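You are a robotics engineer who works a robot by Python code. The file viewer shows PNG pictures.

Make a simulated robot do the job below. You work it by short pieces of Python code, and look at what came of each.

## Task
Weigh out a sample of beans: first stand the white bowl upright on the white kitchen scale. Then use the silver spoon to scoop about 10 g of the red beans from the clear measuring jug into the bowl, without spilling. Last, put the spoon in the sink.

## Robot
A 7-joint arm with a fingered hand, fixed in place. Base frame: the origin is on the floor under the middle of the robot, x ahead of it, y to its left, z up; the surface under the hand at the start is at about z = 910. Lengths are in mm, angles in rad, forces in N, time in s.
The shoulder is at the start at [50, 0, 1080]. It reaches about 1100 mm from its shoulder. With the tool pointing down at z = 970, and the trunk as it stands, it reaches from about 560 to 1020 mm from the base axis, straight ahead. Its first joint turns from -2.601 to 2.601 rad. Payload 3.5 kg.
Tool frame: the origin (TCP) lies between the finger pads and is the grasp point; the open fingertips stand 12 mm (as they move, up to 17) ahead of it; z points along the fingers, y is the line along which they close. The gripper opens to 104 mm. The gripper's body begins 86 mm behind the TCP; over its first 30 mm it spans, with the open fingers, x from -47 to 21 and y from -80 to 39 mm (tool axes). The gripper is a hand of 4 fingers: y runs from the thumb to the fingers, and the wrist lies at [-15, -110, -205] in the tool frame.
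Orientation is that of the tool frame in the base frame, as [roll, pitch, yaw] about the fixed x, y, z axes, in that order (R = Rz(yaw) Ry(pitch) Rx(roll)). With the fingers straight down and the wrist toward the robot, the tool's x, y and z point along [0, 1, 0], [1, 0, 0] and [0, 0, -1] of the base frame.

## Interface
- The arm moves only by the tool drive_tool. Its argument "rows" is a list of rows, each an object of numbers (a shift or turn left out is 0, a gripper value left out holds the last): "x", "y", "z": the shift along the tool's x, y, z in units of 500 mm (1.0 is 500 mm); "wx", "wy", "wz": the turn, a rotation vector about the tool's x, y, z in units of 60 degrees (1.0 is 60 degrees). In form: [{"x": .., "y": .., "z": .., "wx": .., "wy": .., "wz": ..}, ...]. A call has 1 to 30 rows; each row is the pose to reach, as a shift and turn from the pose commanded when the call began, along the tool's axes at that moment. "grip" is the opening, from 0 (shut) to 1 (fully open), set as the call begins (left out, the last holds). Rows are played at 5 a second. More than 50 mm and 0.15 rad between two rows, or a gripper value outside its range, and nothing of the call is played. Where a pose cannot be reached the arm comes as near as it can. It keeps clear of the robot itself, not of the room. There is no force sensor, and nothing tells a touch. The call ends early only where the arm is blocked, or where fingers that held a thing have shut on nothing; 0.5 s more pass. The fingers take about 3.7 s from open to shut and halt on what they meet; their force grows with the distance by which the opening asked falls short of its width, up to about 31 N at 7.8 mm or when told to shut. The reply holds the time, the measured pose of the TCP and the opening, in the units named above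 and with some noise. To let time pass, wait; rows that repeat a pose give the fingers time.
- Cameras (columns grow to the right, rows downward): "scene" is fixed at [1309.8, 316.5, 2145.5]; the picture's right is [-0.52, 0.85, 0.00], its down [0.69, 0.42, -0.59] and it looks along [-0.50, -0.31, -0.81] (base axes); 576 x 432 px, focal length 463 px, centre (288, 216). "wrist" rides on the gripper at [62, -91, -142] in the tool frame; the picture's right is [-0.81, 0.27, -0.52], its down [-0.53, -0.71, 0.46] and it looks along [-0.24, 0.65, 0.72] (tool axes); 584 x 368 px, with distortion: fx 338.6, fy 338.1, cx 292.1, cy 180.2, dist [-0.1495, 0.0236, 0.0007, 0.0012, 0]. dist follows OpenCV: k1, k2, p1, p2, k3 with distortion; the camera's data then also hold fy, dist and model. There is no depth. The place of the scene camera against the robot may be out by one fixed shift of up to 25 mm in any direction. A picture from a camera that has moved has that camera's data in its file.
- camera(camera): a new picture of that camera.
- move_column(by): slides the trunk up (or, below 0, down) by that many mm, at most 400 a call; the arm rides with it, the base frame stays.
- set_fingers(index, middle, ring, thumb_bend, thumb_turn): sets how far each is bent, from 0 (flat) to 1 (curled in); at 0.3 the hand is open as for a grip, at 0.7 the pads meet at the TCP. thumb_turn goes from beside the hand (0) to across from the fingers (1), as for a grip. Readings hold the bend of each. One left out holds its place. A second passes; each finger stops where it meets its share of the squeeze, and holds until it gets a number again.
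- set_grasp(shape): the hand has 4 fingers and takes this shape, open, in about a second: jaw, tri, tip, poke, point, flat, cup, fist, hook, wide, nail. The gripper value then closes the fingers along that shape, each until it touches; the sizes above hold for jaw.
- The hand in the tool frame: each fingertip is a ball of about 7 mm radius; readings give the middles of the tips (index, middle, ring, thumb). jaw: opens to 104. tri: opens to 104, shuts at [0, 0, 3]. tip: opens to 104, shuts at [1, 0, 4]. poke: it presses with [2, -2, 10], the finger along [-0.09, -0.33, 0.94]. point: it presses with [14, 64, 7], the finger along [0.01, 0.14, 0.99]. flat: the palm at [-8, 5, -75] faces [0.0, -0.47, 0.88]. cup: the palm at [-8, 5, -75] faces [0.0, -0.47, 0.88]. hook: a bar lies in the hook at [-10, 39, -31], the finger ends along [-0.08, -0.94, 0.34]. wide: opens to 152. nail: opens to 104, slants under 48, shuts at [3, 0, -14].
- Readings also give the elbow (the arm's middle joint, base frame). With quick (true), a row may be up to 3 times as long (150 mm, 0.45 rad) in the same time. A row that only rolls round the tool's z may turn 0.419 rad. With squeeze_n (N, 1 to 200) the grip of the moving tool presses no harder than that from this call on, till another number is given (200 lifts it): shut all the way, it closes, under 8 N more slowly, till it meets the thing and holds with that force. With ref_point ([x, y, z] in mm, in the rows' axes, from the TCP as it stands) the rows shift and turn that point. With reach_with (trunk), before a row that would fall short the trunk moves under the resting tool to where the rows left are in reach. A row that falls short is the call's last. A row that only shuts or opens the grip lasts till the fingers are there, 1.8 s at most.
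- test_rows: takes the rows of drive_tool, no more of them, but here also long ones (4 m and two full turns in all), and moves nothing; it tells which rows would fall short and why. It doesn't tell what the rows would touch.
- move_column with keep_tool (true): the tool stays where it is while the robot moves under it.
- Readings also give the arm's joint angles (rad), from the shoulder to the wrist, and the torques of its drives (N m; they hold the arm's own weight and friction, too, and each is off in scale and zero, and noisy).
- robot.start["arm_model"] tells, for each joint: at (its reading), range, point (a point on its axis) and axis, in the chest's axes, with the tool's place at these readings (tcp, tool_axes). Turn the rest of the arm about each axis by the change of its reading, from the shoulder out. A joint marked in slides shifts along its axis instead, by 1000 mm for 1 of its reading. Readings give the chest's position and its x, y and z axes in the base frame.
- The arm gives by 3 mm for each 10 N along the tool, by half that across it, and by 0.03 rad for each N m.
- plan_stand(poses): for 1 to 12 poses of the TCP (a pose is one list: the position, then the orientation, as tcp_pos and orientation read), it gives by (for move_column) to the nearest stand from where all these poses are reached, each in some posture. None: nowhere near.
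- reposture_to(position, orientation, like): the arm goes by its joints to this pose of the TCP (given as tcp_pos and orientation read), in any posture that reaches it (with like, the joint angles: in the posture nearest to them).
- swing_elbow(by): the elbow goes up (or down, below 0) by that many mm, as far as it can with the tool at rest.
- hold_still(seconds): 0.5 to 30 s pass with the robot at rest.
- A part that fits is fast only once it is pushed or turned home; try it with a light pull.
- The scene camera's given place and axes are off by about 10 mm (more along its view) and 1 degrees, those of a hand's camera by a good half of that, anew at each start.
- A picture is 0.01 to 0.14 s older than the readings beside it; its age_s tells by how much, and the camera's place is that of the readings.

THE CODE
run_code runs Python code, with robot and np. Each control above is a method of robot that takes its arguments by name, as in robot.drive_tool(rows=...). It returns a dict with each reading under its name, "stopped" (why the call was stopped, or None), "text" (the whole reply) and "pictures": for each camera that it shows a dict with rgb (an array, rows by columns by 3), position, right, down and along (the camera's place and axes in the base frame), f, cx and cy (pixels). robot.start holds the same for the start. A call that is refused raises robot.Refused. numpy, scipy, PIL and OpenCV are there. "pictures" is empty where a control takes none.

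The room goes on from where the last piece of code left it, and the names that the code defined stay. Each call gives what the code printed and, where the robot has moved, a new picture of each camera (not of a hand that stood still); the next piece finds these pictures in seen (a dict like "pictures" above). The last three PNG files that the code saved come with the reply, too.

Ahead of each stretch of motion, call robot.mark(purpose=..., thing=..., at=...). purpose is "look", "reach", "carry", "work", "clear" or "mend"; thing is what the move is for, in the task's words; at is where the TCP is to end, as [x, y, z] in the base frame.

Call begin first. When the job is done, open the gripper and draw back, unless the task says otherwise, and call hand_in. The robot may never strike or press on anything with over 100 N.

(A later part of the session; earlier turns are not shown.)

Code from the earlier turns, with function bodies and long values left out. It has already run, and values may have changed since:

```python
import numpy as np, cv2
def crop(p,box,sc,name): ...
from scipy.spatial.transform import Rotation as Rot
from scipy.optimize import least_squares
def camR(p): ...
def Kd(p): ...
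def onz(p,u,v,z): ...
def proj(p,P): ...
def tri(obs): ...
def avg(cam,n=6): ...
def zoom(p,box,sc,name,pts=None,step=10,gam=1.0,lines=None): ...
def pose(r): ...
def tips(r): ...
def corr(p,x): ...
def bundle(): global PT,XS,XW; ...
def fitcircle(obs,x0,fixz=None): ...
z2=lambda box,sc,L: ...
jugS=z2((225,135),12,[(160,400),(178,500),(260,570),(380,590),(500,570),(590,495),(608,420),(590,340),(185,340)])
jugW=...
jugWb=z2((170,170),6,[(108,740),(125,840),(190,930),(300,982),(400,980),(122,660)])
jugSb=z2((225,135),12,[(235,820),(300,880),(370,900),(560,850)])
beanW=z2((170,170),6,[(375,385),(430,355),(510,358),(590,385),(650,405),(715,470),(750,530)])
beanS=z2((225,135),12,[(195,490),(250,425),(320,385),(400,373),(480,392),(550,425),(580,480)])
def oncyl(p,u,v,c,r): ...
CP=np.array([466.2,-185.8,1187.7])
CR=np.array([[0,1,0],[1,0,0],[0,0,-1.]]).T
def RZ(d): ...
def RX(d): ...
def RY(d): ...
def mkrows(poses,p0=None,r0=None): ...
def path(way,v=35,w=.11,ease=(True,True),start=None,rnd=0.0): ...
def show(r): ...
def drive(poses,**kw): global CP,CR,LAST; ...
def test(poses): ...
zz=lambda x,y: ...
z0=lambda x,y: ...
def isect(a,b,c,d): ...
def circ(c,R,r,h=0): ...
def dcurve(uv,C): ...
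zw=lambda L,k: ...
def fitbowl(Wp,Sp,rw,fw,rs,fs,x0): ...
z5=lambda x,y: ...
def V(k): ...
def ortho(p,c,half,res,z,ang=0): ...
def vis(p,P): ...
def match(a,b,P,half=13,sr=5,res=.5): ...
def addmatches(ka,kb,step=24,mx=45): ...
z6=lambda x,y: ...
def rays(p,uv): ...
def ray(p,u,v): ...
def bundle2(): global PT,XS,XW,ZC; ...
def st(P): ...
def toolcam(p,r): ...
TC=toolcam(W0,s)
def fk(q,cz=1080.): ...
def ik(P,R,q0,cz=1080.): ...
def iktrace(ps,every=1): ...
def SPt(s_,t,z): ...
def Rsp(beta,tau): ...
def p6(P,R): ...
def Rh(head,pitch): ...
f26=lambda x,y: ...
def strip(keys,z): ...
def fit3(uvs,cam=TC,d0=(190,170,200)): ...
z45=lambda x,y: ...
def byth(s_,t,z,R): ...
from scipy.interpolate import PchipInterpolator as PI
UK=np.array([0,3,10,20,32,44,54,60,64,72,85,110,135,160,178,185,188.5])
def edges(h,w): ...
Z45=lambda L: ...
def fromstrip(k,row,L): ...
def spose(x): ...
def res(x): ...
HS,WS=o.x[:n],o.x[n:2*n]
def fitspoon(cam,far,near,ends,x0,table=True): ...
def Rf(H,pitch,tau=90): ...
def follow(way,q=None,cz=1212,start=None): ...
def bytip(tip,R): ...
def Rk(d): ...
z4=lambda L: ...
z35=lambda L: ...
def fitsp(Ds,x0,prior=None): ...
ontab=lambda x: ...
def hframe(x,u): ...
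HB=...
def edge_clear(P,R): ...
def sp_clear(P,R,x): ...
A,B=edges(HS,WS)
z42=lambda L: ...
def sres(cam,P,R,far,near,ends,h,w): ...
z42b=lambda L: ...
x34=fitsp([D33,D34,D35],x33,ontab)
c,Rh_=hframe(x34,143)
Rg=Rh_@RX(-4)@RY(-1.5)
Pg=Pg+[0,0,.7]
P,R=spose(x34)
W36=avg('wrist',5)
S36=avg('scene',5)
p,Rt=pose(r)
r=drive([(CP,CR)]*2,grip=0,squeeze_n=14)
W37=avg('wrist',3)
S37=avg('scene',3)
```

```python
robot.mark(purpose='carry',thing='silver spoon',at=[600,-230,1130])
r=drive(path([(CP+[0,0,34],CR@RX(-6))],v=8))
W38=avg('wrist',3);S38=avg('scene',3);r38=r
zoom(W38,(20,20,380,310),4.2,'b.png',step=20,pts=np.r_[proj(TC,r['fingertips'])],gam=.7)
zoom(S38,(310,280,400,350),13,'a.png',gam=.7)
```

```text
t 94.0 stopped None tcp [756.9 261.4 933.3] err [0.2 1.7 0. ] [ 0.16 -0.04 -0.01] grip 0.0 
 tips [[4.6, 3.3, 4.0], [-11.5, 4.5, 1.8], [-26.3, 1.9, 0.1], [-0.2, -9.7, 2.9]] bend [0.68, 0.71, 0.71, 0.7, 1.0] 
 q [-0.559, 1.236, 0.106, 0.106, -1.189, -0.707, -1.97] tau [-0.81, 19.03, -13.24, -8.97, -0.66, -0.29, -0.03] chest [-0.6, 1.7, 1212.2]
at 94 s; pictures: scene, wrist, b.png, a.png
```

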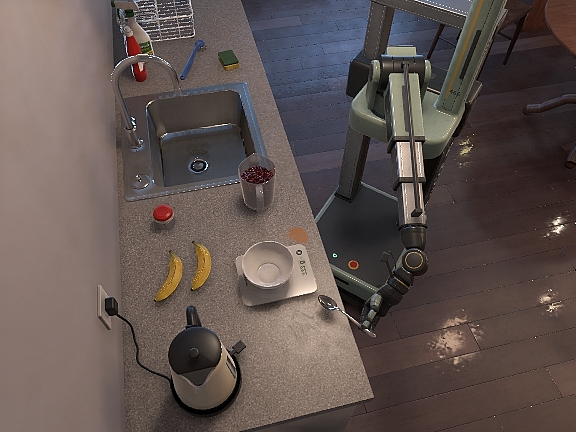

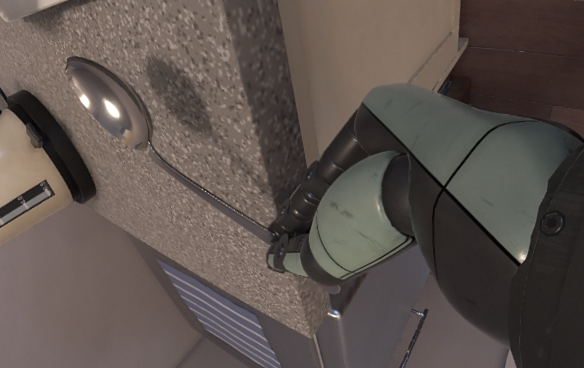

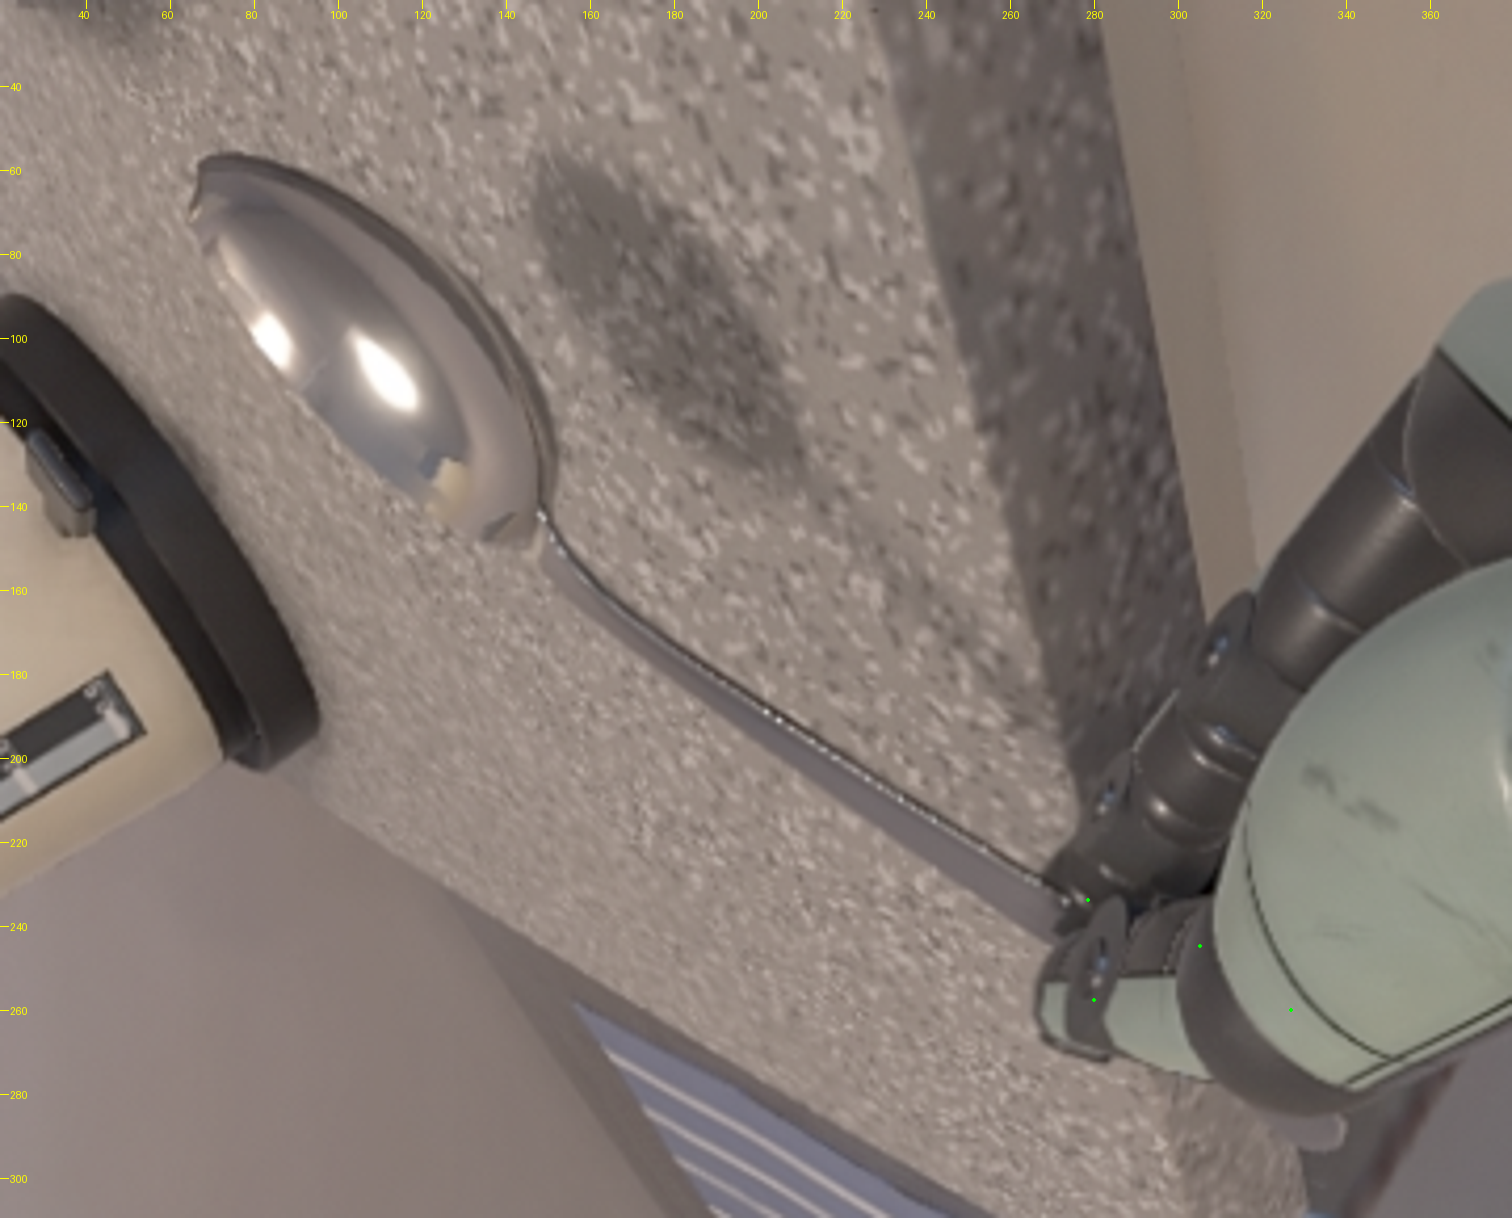

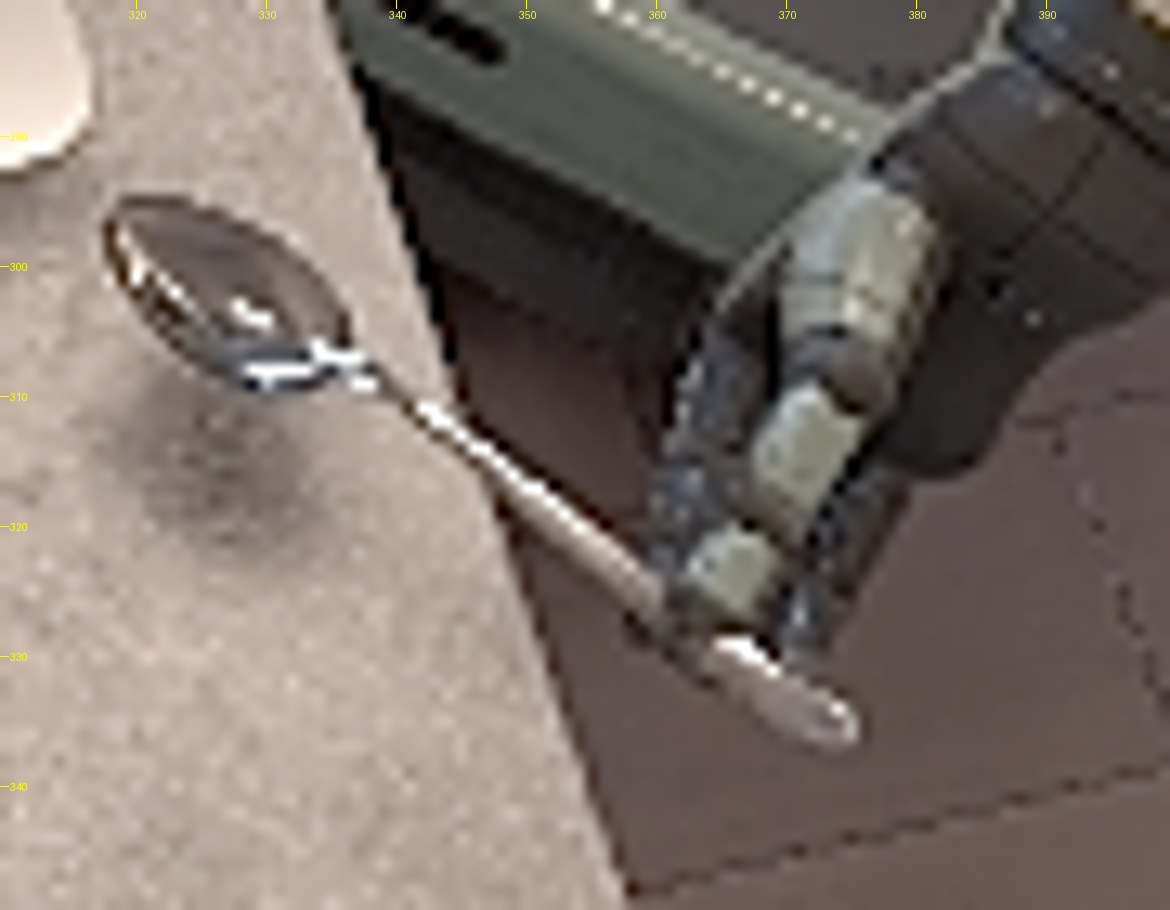

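```python
RS0=np.array([[-1,0,0],[0,0,-1],[0,-1,0.]]).T
def tpose(x): return x[:3],RS0@Rot.from_euler('ZYX',x[3:],degrees=True).as_matrix()
def fittool(far,near,ends,x0):
    def res(x):
        P,R=tpose(x);g=P+R@[149,0,PI(UK,WS)(149)]
        return np.r_[sres(TC,P,R,far,near,ends,HS,WS)/.7,(g[1]+2.5)/1,(g[2]-3)/1.5]
    o=least_squares(res,x0);P,R=tpose(o.x);print(o.x.round(1),round(o.cost,1),'tip',(P+R@[0,0,13.1]).round(1),'pinch',(P+R@[149,0,PI(UK,WS)(149)]).round(1));return o.x
zc=lambda L:z2((20,20),4.2,L)
XT=fittool(zc([(201,160),(250,155),(330,188),(410,248),(480,322),(528,410),(546,505),(580,578),(650,636),(780,718),(900,797),(1040,882)]),zc([(189,214),(210,272),(260,347),(340,433),(420,502),(490,541),(565,590),(640,650),(770,738),(900,832),(1030,924)]),zc([(195,187),(1342,1142)]),np.array([148,18,4,0,7,0.]))
S=V('S0');W=V('W0')
print('jug',fitcircle([(S,jugS),(W,jugW)],[522,-240,1050,55]),'base',fitcircle([(W,jugWb),(S,jugSb)],[522,-240,910,45],912))
JC=fitcircle([(S,jugS),(W,jugW)],[522,-240,1050,55])[0][:2]
print([oncyl(W,u,v,JC,53).round() for u,v in beanW[1:]]);print([oncyl(S,u,v,JC,53).round() for u,v in beanS])
def onplane(p,u,v,az):
    n_=np.array([-np.sin(np.radians(az)),np.cos(np.radians(az)),0]);d=ray(p,u,v);X=p['position']+d*((np.r_[JC,0]-p['position'])@n_)/(d@n_);return np.linalg.norm(X[:2]-JC).round(),X[2].round()
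h=tri([(W,250,187),(S,259.3,196)])[0];az=np.degrees(np.arctan2(*(h[:2]-JC)[::-1]));print('handle',h,az,np.linalg.norm(h[:2]-JC))
print([(np.linalg.norm(onz(W,u,v,z)[:2]-JC).round(),onz(W,u,v,z).round()) for u,v,z in [(248.5,211,1050),(265.5,207,1050),(247,183,1036),(244,193,1046),(260,190,1046)]])
wb=z2((230,190),8,[(97,605),(130,498),(210,430),(310,406),(410,425),(512,610),(490,700),(410,760),(300,777),(190,752),(120,685)])
print('bowl',fitcircle([(S,wb)],[756,-45,998,75],997.5))
```

```text
[141.9  30.6  -2.6  -2.5 -10.9  -0.4] 11.2 tip [144.4  17.7  -2.8] pinch [-3.4 -1.9  3.9]
jug (array([ 521.775, -239.772, 1054.427,   58.882]), np.float64(0.5810403202520107)) base (array([ 522.004, -239.617,  912.   ,   51.382]), np.float64(1.0997761703444957))
[array([ 556., -200., 1017.]), array([ 569., -216., 1009.]), array([ 574., -234., 1006.]), array([ 575., -245., 1011.]), array([ 570., -262., 1010.]), array([ 562., -274., 1009.])]
[array([ 541., -289., 1014.]), array([ 512., -292., 1011.]), array([ 491., -283., 1012.]), array([ 476., -267., 1012.]), array([ 469., -246., 1010.]), array([ 472., -222., 1014.]), array([ 480., -207., 1009.])]
handle [ 594.398 -183.21  1037.754] 37.912851871769405 92.05042230742161
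[(np.float64(61.0), array([ 559., -191., 1050.])), (np.float64(62.0), array([ 574., -206., 1050.])), (np.float64(98.0), array([ 599., -180., 1036.])), (np.float64(82.0), array([ 578., -180., 1046.])), (np.float64(84.0), array([ 592., -194., 1046.]))]
bowl (array([755.944, -46.214, 997.5  ,  75.506]), np.float64(1.4031355858409513))
at 94 s; pictures: none, as the robot has not moved
```

```python
BW=np.array([756,-46.2])
def hv(H): return np.array([np.cos(np.radians(H)),np.sin(np.radians(H)),0])
def tool_for(tip,H,p,roll=0,xt=None,ref=(0,0,13.1)):
    Pt,Rt=tpose(XT if xt is None else xt)
    Rs=RZ(H+180)@RY(-p)@RX(-roll);R=Rs@Rt.T
    return (np.array(tip,float)-R@(Pt+Rt@np.array(ref)),R)
def jugpose(H,r_,z,p,lat=0,roll=0): return tool_for(np.r_[JC,z]+r_*hv(H)+lat*hv(H+90),H,p,roll)
a_=np.linspace(0,2*np.pi,180)
JP=[np.c_[JC[0]+rr*np.cos(a_),JC[1]+rr*np.sin(a_),np.full(180,z)] for z in np.arange(960,1054,3.) for rr in [50.4+(z-912)*.0528]]
for lat in (-9,0,9):
    k=np.linspace(0,3,40);JP.append(np.r_[JC,0]+np.interp(k,range(4),[58,85,98,98])[:,None]*hv(38)+lat*hv(128)+np.interp(k,range(4),[1049,1047,1034,960])[:,None]*[0,0,1])
JP.append(np.r_[JC,1054]+np.array([(58+14*max(0,1-abs(d)/35))*hv(218+d) for d in range(-35,36,3)]))
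JP=np.vstack(JP)
BP=np.vstack([np.c_[BW[0]+rr*np.cos(a_),BW[1]+rr*np.sin(a_),np.full(180,z)] for z in np.arange(936,998,3.) for rr in [np.interp(z,[936,948,958,968,978,997],[34,48,58,64,68,74])]]+[np.c_[BW[0]+rr*np.cos(a_),BW[1]+rr*np.sin(a_),np.full(180,937)] for rr in (5,15,25)])
from scipy.spatial import cKDTree
TJ,TB=cKDTree(JP),cKDTree(BP)
A,B=edges(HS,WS);ub=np.arange(0,64,2.);SPM=np.r_[A,B,np.c_[ub,0*ub,np.interp(ub,[0,6,15,28,40,53,62],[13,6.3,1.5,0,0,3,13])]]
def clear(P,R,T=TJ,xt=None):
    Pt,Rt=tpose(XT if xt is None else xt);Q=P+(Pt+SPM@Rt.T)@R.T;d=T.query(Q)[0]-1.5;h=T.query(P+HB[:,:3]@R.T)[0]-HB[:,3]-1
    return round(float(d.min()),1),round(float(h.min()),1)
SCP=[(-15,1075,55),(-17,1016,64),(-8,1001,61),(5,995,53),(20,993,45),(33,995,38.5),(43,1002,32.5),(47,1013,26),(48,1028,18.5),(48,1045,9.5),(46,1065,1),(42,1085,0)]
for H,cz in ((160,1212),(175,1212),(190,1212),(205,1212),(218,1000),(232,960),(240,930)):
    ps=[jugpose(H,*a) for a in SCP];q=follow([ps[0]],cz=cz)[-1];Q=[]
    for p_ in ps:q=ik(*p_,q,cz);Q.append(q)
    Q=np.array(Q);print(H,cz,'min',Q.min(0).round(2),'max',Q.max(0).round(2));print('   ',[clear(*p_) for p_ in ps])
```

```text
160 1212 min [ 0.08  1.5   0.07  0.07 -1.21 -1.8  -1.58] max [ 0.13  1.68  0.14  0.14 -0.89 -1.29 -0.67]
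    [(35.7, 112.7), (8.3, 70.4), (13.5, 53.4), (15.4, 40.7), (10.6, 27.5), (7.6, 16.8), (6.8, 10.1), (5.8, 9.1), (6.2, 9.6), (6.5, 8.3), (10.8, 6.2), (29.4, 12.3)]
175 1212 min [ 0.07  1.5   0.05  0.05 -1.17 -1.64 -1.7 ] max [ 0.07  1.69  0.11  0.11 -0.91 -1.06 -0.76]
    [(35.7, 107.5), (8.3, 64.6), (13.5, 47.0), (15.3, 32.1), (10.6, 16.8), (7.6, 6.6), (6.8, 0.6), (5.9, -0.2), (6.2, 0.3), (6.5, -0.8), (10.8, -2.3), (29.4, 4.5)]
190 1212 min [ 0.02  1.49  0.02  0.02 -1.09 -1.46 -1.83] max [ 0.08  1.7   0.08  0.08 -0.92 -0.81 -0.91]
    [(35.7, 104.6), (8.3, 61.4), (13.5, 42.2), (15.4, 25.7), (10.6, 8.8), (7.6, -4.9), (6.8, -7.0), (5.8, -5.7), (6.2, -5.6), (6.5, -2.9), (10.8, -0.2), (29.4, -7.1)]
205 1212 min [-0.01  1.48 -0.01 -0.01 -0.91 -1.28 -1.97] max [ 0.13  1.71  0.05  0.05 -0.73 -0.55 -1.19]
    [(35.7, 104.2), (8.3, 61.1), (13.5, 41.9), (15.3, 25.3), (10.6, 8.5), (7.6, -2.9), (6.8, -5.7), (5.8, -2.8), (6.2, -1.6), (6.5, 1.0), (10.8, 0.2), (29.4, -5.4)]
218 1000 min [-0.01  1.93  0.    0.   -0.76 -1.41 -2.46] max [ 0.21  2.2   0.04  0.04 -0.16 -0.89 -1.99]
    [(35.7, 105.8), (8.3, 64.3), (13.5, 45.0), (15.4, 26.6), (10.6, 10.1), (7.6, -1.8), (6.8, -3.8), (5.8, -6.3), (6.2, -6.8), (6.5, -6.2), (10.8, -5.7), (29.4, -3.9)]
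232 960 min [ 0.02  2.06  0.    0.   -0.58 -1.36 -2.74] max [ 0.34  2.32  0.03  0.03  0.27 -1.02 -2.35]
    [(35.7, 112.7), (8.3, 69.2), (13.5, 50.6), (15.4, 34.7), (10.6, 19.1), (7.6, 8.5), (6.8, 4.2), (5.8, 3.7), (6.2, 4.3), (6.5, 5.0), (10.8, 5.0), (29.4, 9.3)]
240 930 min [ 0.06  2.16  0.01  0.01 -0.45 -1.37 -2.92] max [ 0.42  2.38  0.04  0.04  0.49 -1.15 -2.51]
    [(35.7, 112.9), (8.3, 73.4), (13.5, 56.2), (15.3, 40.6), (10.6, 26.6), (7.6, 18.6), (6.8, 15.4), (5.8, 15.4), (6.2, 16.4), (6.5, 17.3), (10.8, 17.3), (29.4, 19.5)]
at 94 s; pictures: none, as the robot has not moved
```

```python
def sp_state(P=None,R=None,xt=None):
    P=CP if P is None else P;R=CR if R is None else R
    Pt,Rt=tpose(XT if xt is None else xt);e=Rot.from_matrix(R@Rt).as_euler('ZYX',degrees=True)
    return np.r_[P+R@(Pt+Rt@[0,0,13.1]),(e[0]-180)%360,-e[1],-e[2]]
def spath(keys,v=30,w=.1,ease=(True,True),start=None,rnd=0):
    K=np.array([sp_state(*(start or (None,None)))]+[np.r_[k] for k in keys],float)
    d=np.diff(K,axis=0);t=np.r_[0,np.cumsum(np.maximum(np.linalg.norm(d[:,:3],axis=1)+2*np.linalg.norm(d[:,3:],axis=1),1e-3))]
    X=PI(t,K)(np.linspace(0,t[-1],120)[1:])
    return path([tool_for(x[:3],*x[3:]) for x in X],v=v,w=w,ease=ease,start=start,rnd=rnd)
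HJ=160
def jk(r_,z,p,H=None,lat=0,roll=0,ax=None):
    H=HJ if H is None else H;ax=H if ax is None else ax
    return np.r_[np.r_[JC,z]+r_*hv(ax)+lat*hv(ax+90),H,p,roll]
def bk(r_,z,H,p,roll=0,lat=0): return np.r_[np.r_[BW,z]+r_*hv(H)+lat*hv(H+90),H,p,roll]
print(sp_state())
ps=spath([(750,100,1010,262,0,0),(715,-10,1075,228,10,0),(600,-160,1095,185,35,0),jk(-15,1078,56),jk(-17,1026,63)],v=34,w=.11)
print(len(ps),[min(clear(*p_)+clear(*p_,T=TB)) for p_ in ps],[edge_clear(*p_)[0] for p_ in ps[:8]]);iktrace(ps,4)
t=test(ps);t2=test([ps[-1]]+[jugpose(HJ,*a) for a in SCP[1:]])
if 'every row' in t['text'] and min(min(clear(*p_)+clear(*p_,T=TB)) for p_ in ps)>5:
    robot.mark(purpose='carry',thing='silver spoon',at=[float(v) for v in ps[-1][0]])
    r=drive(ps)
    W39=avg('wrist',4);S39=avg('scene',4)
    Pt,Rt=tpose(XT)
    zoom(W39,(0,0,380,290),4,'b.png',step=20,pts=np.r_[proj(TC,Pt+np.r_[A[::3],B[::3]]@Rt.T),proj(corr(W39,XW),np.c_[JC[0]+58.9*np.cos(a_[::4]),JC[1]+58.9*np.sin(a_[::4]),np.full(45,1054.4)])],gam=.7)
```

```text
[751.64  116.485 958.469 267.026  -5.888   7.704]
25 [89.5, 80.8, 71.4, 62.3, 57.9, 56.5, 58.2, 64.2, 72.1, 78.0, 72.7, 76.7, 87.6, 96.0, 82.6, 67.3, 54.0, 46.6, 41.0, 36.4, 38.1, 40.4, 32.9, 16.4, 9.8] [np.float64(14.3), np.float64(28.7), np.float64(50.8), np.float64(66.0), np.float64(81.3), np.float64(95.9), np.float64(108.4), np.float64(119.6)]
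0 [758. 258. 946.] [-0.552  1.269  0.105  0.105 -1.1   -0.725 -2.043] [ 545.  305. 1031.]
4 [ 786.  202. 1044.] [-0.483  1.478  0.111  0.111 -0.827 -0.966 -2.117] [ 599.  288. 1155.]
8 [ 809.   94. 1092.] [-0.371  1.559  0.13   0.13  -0.861 -1.182 -1.882] [ 664.  239. 1204.]
12 [ 784.  -26. 1134.] [-0.237  1.62   0.126  0.126 -0.89  -1.291 -1.619] [ 683.  153. 1245.]
16 [ 727. -140. 1169.] [-0.097  1.669  0.111  0.111 -0.948 -1.343 -1.351] [ 666.   60. 1274.]
20 [ 653. -246. 1190.] [ 0.055  1.688  0.098  0.098 -1.052 -1.389 -1.057] [ 642.  -32. 1282.]
24 [ 609. -268. 1151.] [ 0.084  1.592  0.076  0.076 -1.198 -1.298 -0.7  ] [ 600.  -46. 1224.]
every row is in reach
fingertips at the last pose, as now bent (base frame): [[608.0, -270.0, 1146.0], [619.0, -272.0, 1158.0], [627.0, -272.0, 1171.0], [602.0, -267.0, 1157.0]]
would fall short: row 10, 11, 12 (row 10: the arm would meet the robot's body; short by 5.0 mm and 0.122 rad; the last pose is in reach with the trunk moved by -150.0 mm; with reach_with the robot looks for a place from which the rows are in reach)
fingertips at the last pose, as now bent (base frame): [[614.0, -273.0, 1074.0], [629.0, -276.0, 1070.0], [646.0, -278.0, 1069.0], [621.0, -274.0, 1084.0]]
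t 99.5 stopped None tcp [ 612.1 -266.4 1151.6] err [2.8 1.3 0.8] [ 0.06 -0.03  0.14] grip 0.0 
 tips [[5.2, 4.4, 4.3], [-11.5, 4.5, 1.8], [-29.0, 2.5, -0.2], [-0.2, -7.2, 3.2]] bend [0.68, 0.71, 0.71, 0.7, 1.0] 
 q [0.082, 1.593, 0.077, 0.077, -1.199, -1.302, -0.7] tau [-0.6, 16.62, -0.2, 0.5, -0.9, -0.01, 0.1] chest [0.1, 0.2, 1212.5]
at 99 s; pictures: scene, wrist, b.png
```

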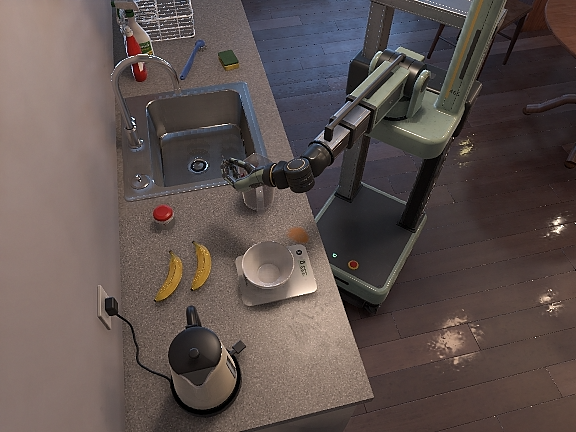

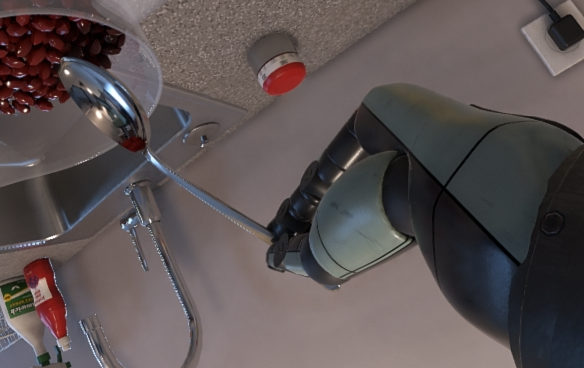

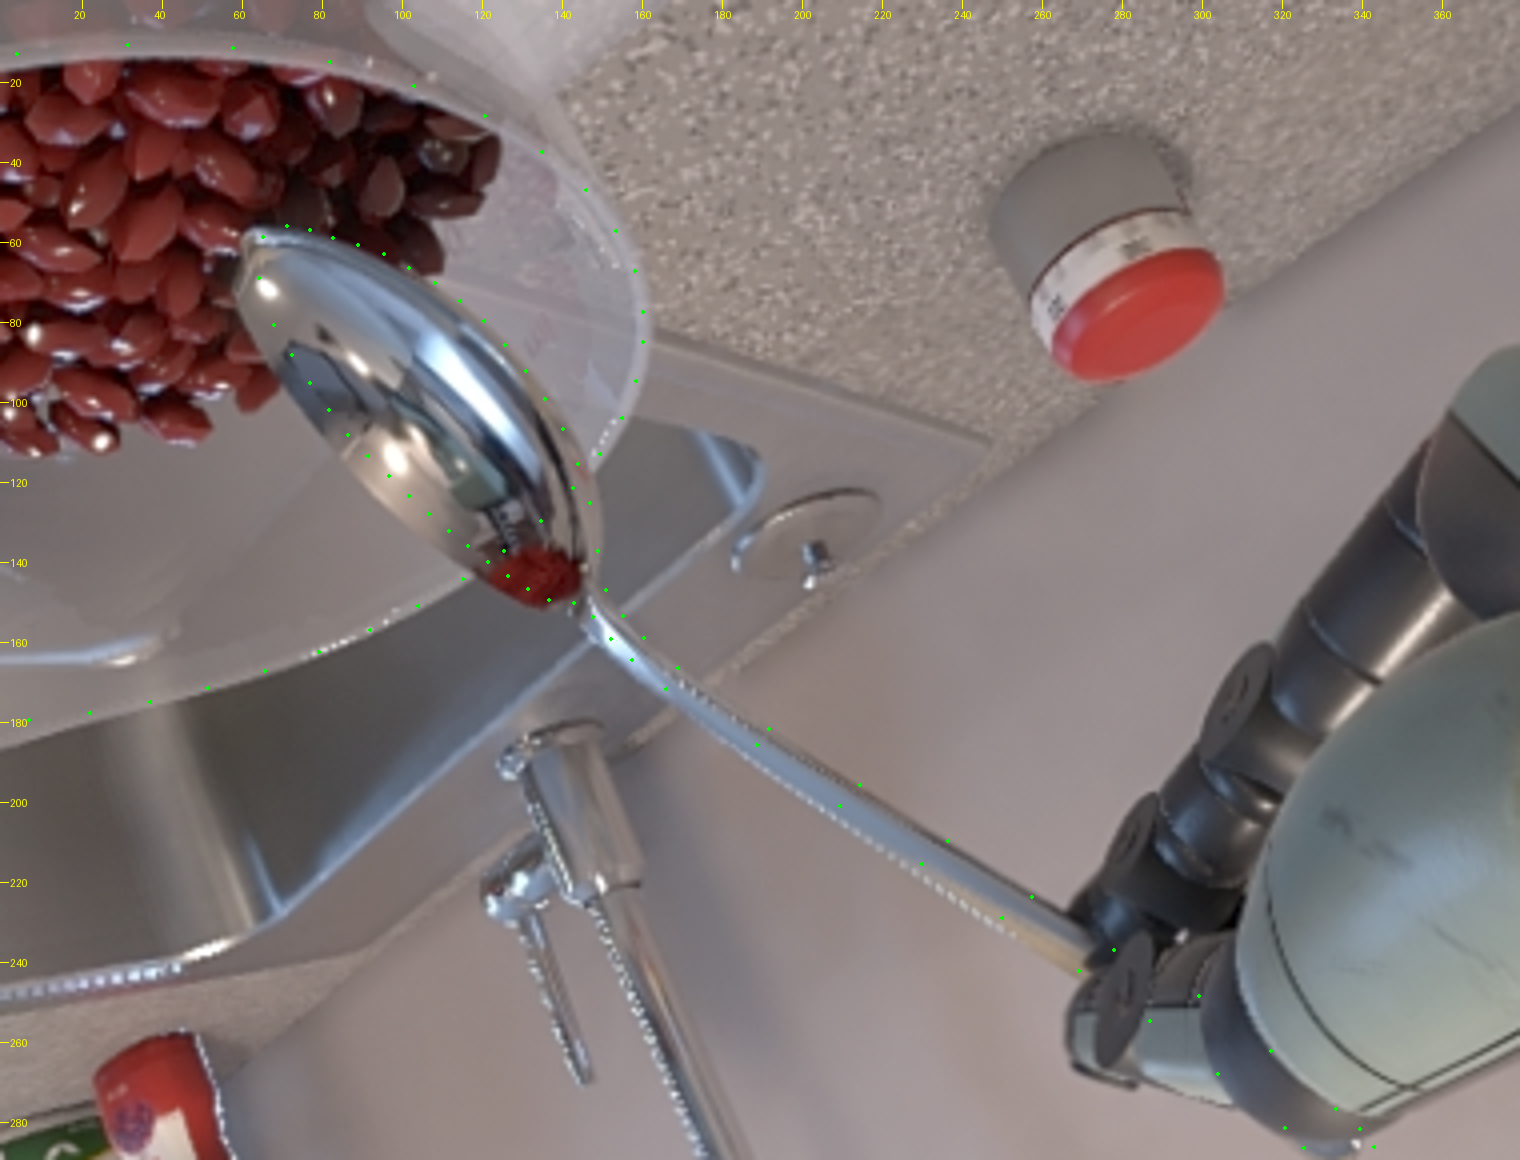

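```python
def look(name='b.png',box=(0,0,380,290),sc=4,n=3):
    global WL
    WL=avg('wrist',n);Pt,Rt=tpose(XT)
    zoom(WL,box,sc,name,step=20,pts=np.r_[proj(TC,Pt+np.r_[A[::4],B[::4]]@Rt.T),proj(corr(WL,XW),np.c_[JC[0]+58.9*np.cos(a_[::6]),JC[1]+58.9*np.sin(a_[::6]),np.full(30,1054.4)])],gam=.7)
    return WL
ps=spath([jk(-15,1014,63),jk(-7,1002,60),jk(6,995,53),jk(20,993,45)],v=10,w=.06)
print(len(ps),[clear(*p_) for p_ in ps])
robot.mark(purpose='work',thing='red beans',at=[float(v) for v in ps[-1][0]])
r=drive(ps);look()
ex=spath([jk(33,995,38.5),jk(43,1002,32.5),jk(47,1013,26),jk(48,1028,18.5),jk(47,1050,13,163,ax=160),jk(44,1076,7,172,ax=160),jk(35,1096,2,185,ax=160)],v=12,w=.06)
print(len(ex),[clear(*p_) for p_ in ex]);test(ex);
```

```text
9 [(9.3, 74.6), (8.9, 68.2), (11.2, 59.4), (15.0, 51.0), (17.8, 44.3), (15.6, 38.8), (13.5, 33.4), (11.6, 29.5), (10.6, 27.5)]
t 101.8 stopped None tcp [ 607.8 -266.  1088.6] err [0.5 0.9 0. ] [ 0.05 -0.05  0.06] grip 0.0 
 tips [[5.2, 4.4, 4.3], [-11.5, 4.5, 1.8], [-29.0, 2.5, -0.2], [-0.2, -7.2, 3.2]] bend [0.68, 0.71, 0.71, 0.7, 1.0] 
 q [0.093, 1.522, 0.089, 0.089, -1.068, -1.386, -0.925] tau [-0.75, 17.69, -2.92, -1.09, -0.84, -0.41, -0.05] chest [0.2, 0.3, 1212.5]
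19 [(10.0, 25.0), (8.9, 20.8), (7.3, 15.8), (7.1, 11.5), (6.4, 9.6), (5.9, 9.0), (5.7, 9.3), (5.3, 9.5), (7.0, 9.6), (8.0, 7.8), (9.2, 7.0), (12.9, 8.1), (18.9, 11.2), (25.0, 12.4), (30.1, 9.0), (35.0, 7.8), (39.7, 8.7), (43.0, 10.5), (44.7, 11.7)]
every row is in reach
fingertips at the last pose, as now bent (base frame): [[629.0, -215.0, 1088.0], [645.0, -212.0, 1086.0], [661.0, -207.0, 1084.0], [636.0, -213.0, 1099.0]]
at 104 s; pictures: scene, wrist, b.png
```

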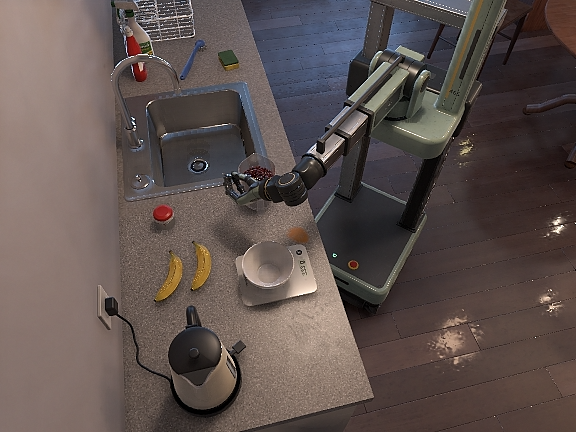

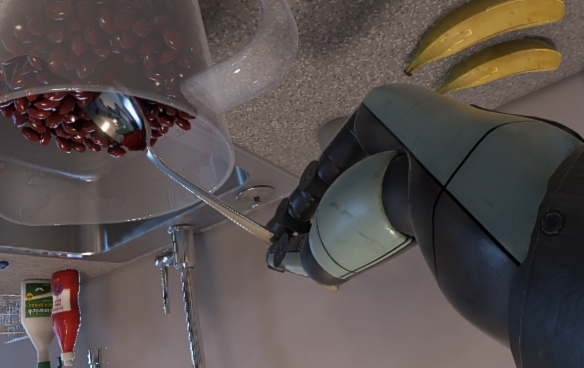

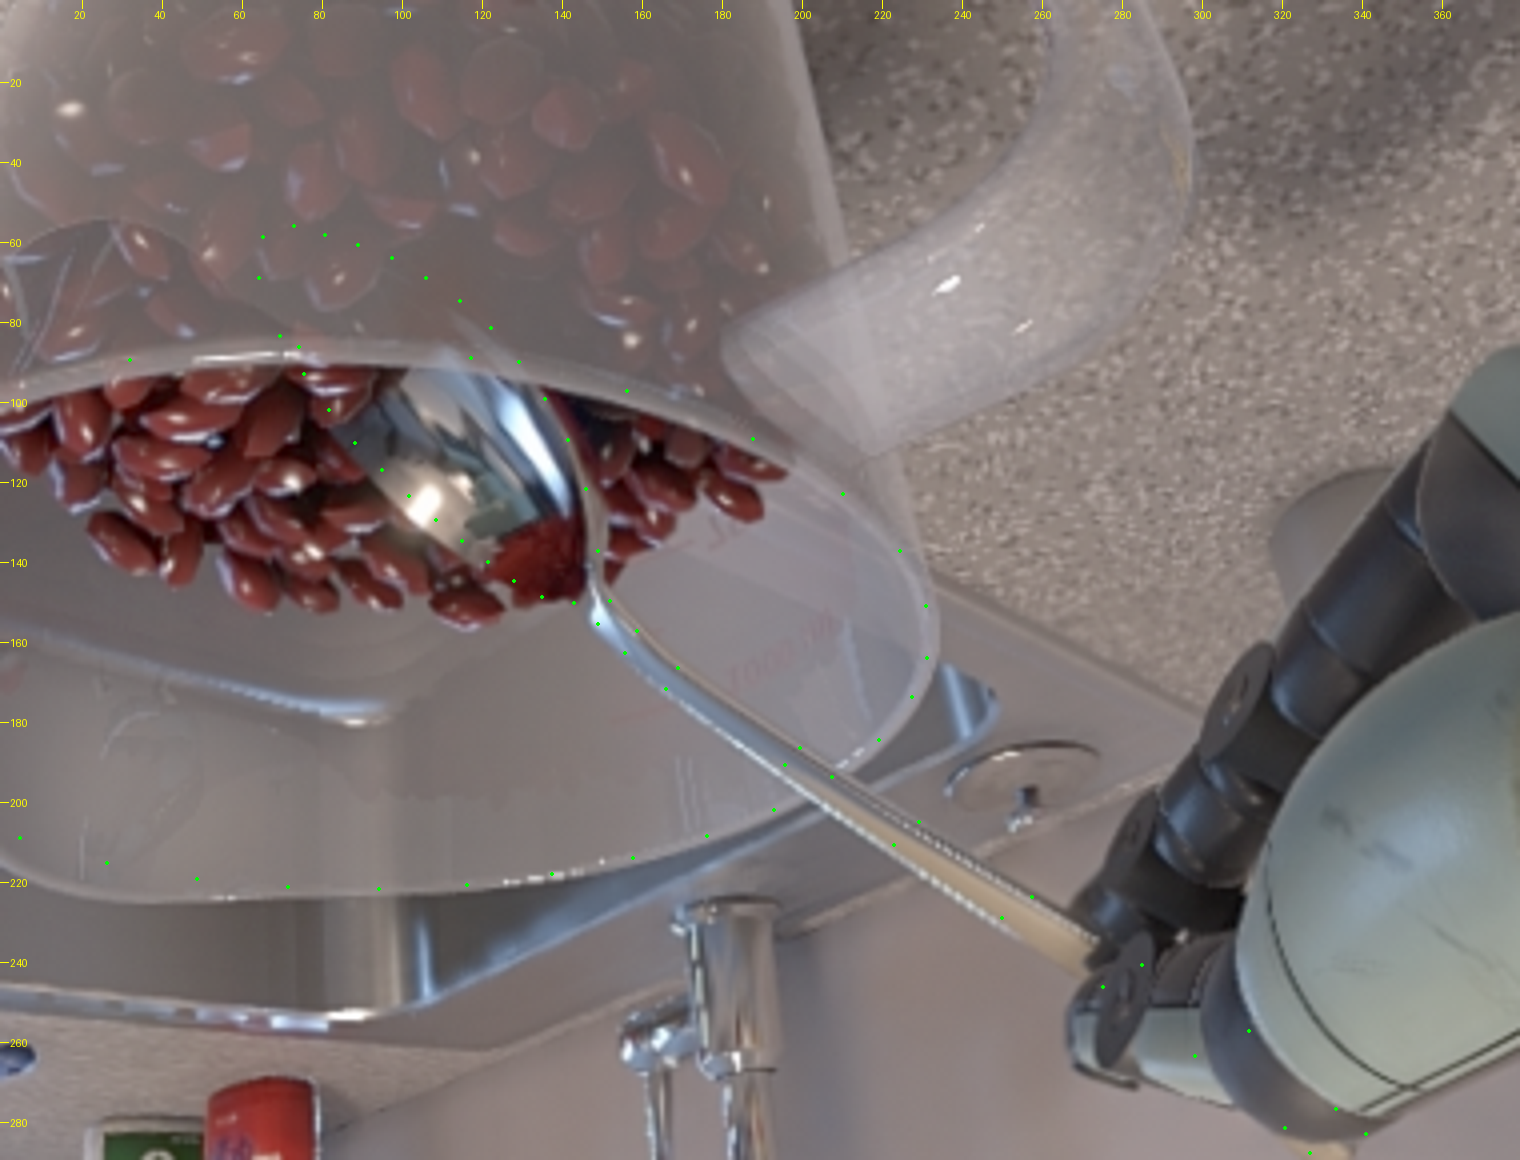

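```python
ex=spath([jk(33,992,39.5),jk(44,998,33.5),jk(47,1011,27),jk(47,1028,19),jk(45,1050,10.5,164,ax=160)],v=9,w=.05)
print(len(ex),[clear(*p_) for p_ in ex]);t=test(ex)
if 'every row' in t['text']:
    robot.mark(purpose='work',thing='red beans',at=[float(v) for v in ex[-1][0]])
    r=drive(ex);look();zoom(WL,(30,30,190,180),8,'a.png',gam=.7)
```

```text
15 [(9.9, 24.8), (8.7, 20.3), (6.7, 15.3), (6.0, 11.1), (5.9, 8.5), (5.5, 8.2), (5.7, 8.3), (5.9, 9.1), (6.1, 9.9), (6.4, 10.4), (7.6, 10.5), (8.8, 9.6), (9.7, 8.2), (10.4, 7.1), (10.8, 6.7)]
would fall short: row 13, 14, 15 (row 13: the arm would meet the robot's body; short by 4.0 mm and 0.052 rad; another posture of the arm reaches the last pose; with reach_with the robot looks for a place from which the rows are in reach)
fingertips at the last pose, as now bent (base frame): [[612.0, -262.0, 1063.0], [631.0, -265.0, 1063.0], [647.0, -266.0, 1064.0], [619.0, -263.0, 1075.0]]
at 107 s; pictures: scene, wrist
```

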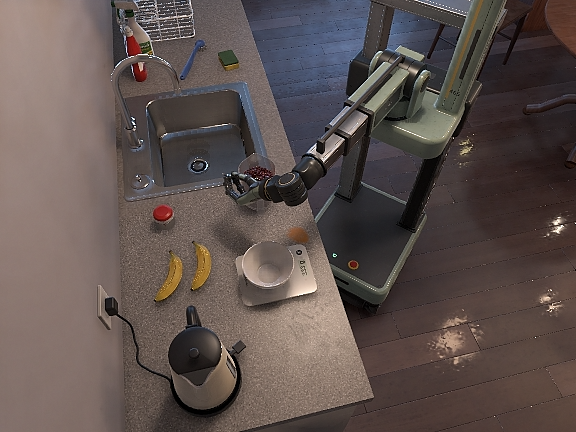

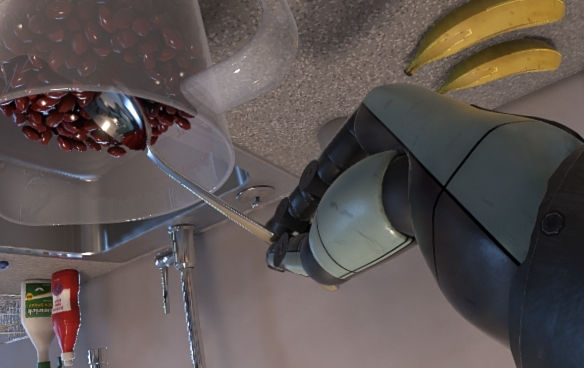

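```python
EXK=[jk(33,992,39.5),jk(44,998,33.5),jk(47,1011,27),jk(47,1028,20,161,ax=160),jk(45,1054,14,165,ax=160),jk(38,1076,8,175,ax=165),jk(30,1088,2,186,ax=175)]
ex=spath(EXK,v=10,w=.05)
print(len(ex),[clear(*p_) for p_ in ex]);t=test(ex)
if 'every row' in t['text'] and min(min(clear(*p_)) for p_ in ex)>4:
    robot.mark(purpose='work',thing='red beans',at=[float(v) for v in ex[-1][0]])
    r=drive(ex);look();zoom(WL,(30,30,190,180),8,'a.png',gam=.7)
    zoom(avg('scene',3),(210,120,310,230),10,'c.png',gam=.7)
```

```text
22 [(9.9, 24.7), (8.6, 20.1), (6.7, 14.9), (6.0, 10.6), (5.7, 8.4), (5.4, 8.2), (5.7, 8.5), (6.2, 9.2), (7.0, 9.3), (7.9, 8.8), (8.9, 8.4), (10.3, 9.4), (12.4, 10.9), (16.7, 13.0), (21.3, 15.3), (25.7, 16.6), (29.6, 14.1), (33.3, 11.8), (36.6, 9.6), (37.4, 7.6), (37.5, 6.2), (37.5, 5.5)]
every row is in reach
fingertips at the last pose, as now bent (base frame): [[630.0, -222.0, 1081.0], [647.0, -219.0, 1078.0], [664.0, -213.0, 1076.0], [638.0, -220.0, 1091.0]]
t 115.2 stopped None tcp [ 637.3 -216.6 1082.7] err [ 1.2  1.7 -0.4] [-0.03  0.09  0.09] grip 0.0 
 tips [[5.4, 4.1, 4.8], [-9.7, 4.0, 3.1], [-27.3, 1.3, -1.0], [-0.2, -7.2, 3.2]] bend [0.67, 0.71, 0.72, 0.7, 1.0] 
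 q [0.019, 1.538, 0.094, 0.094, -0.92, -1.513, -1.77] tau [-0.75, 18.32, -2.76, -0.28, -0.82, -0.28, -0.08] chest [0.2, 0.3, 1212.5]
at 119 s; pictures: scene, wrist, b.png, a.png, c.png
```

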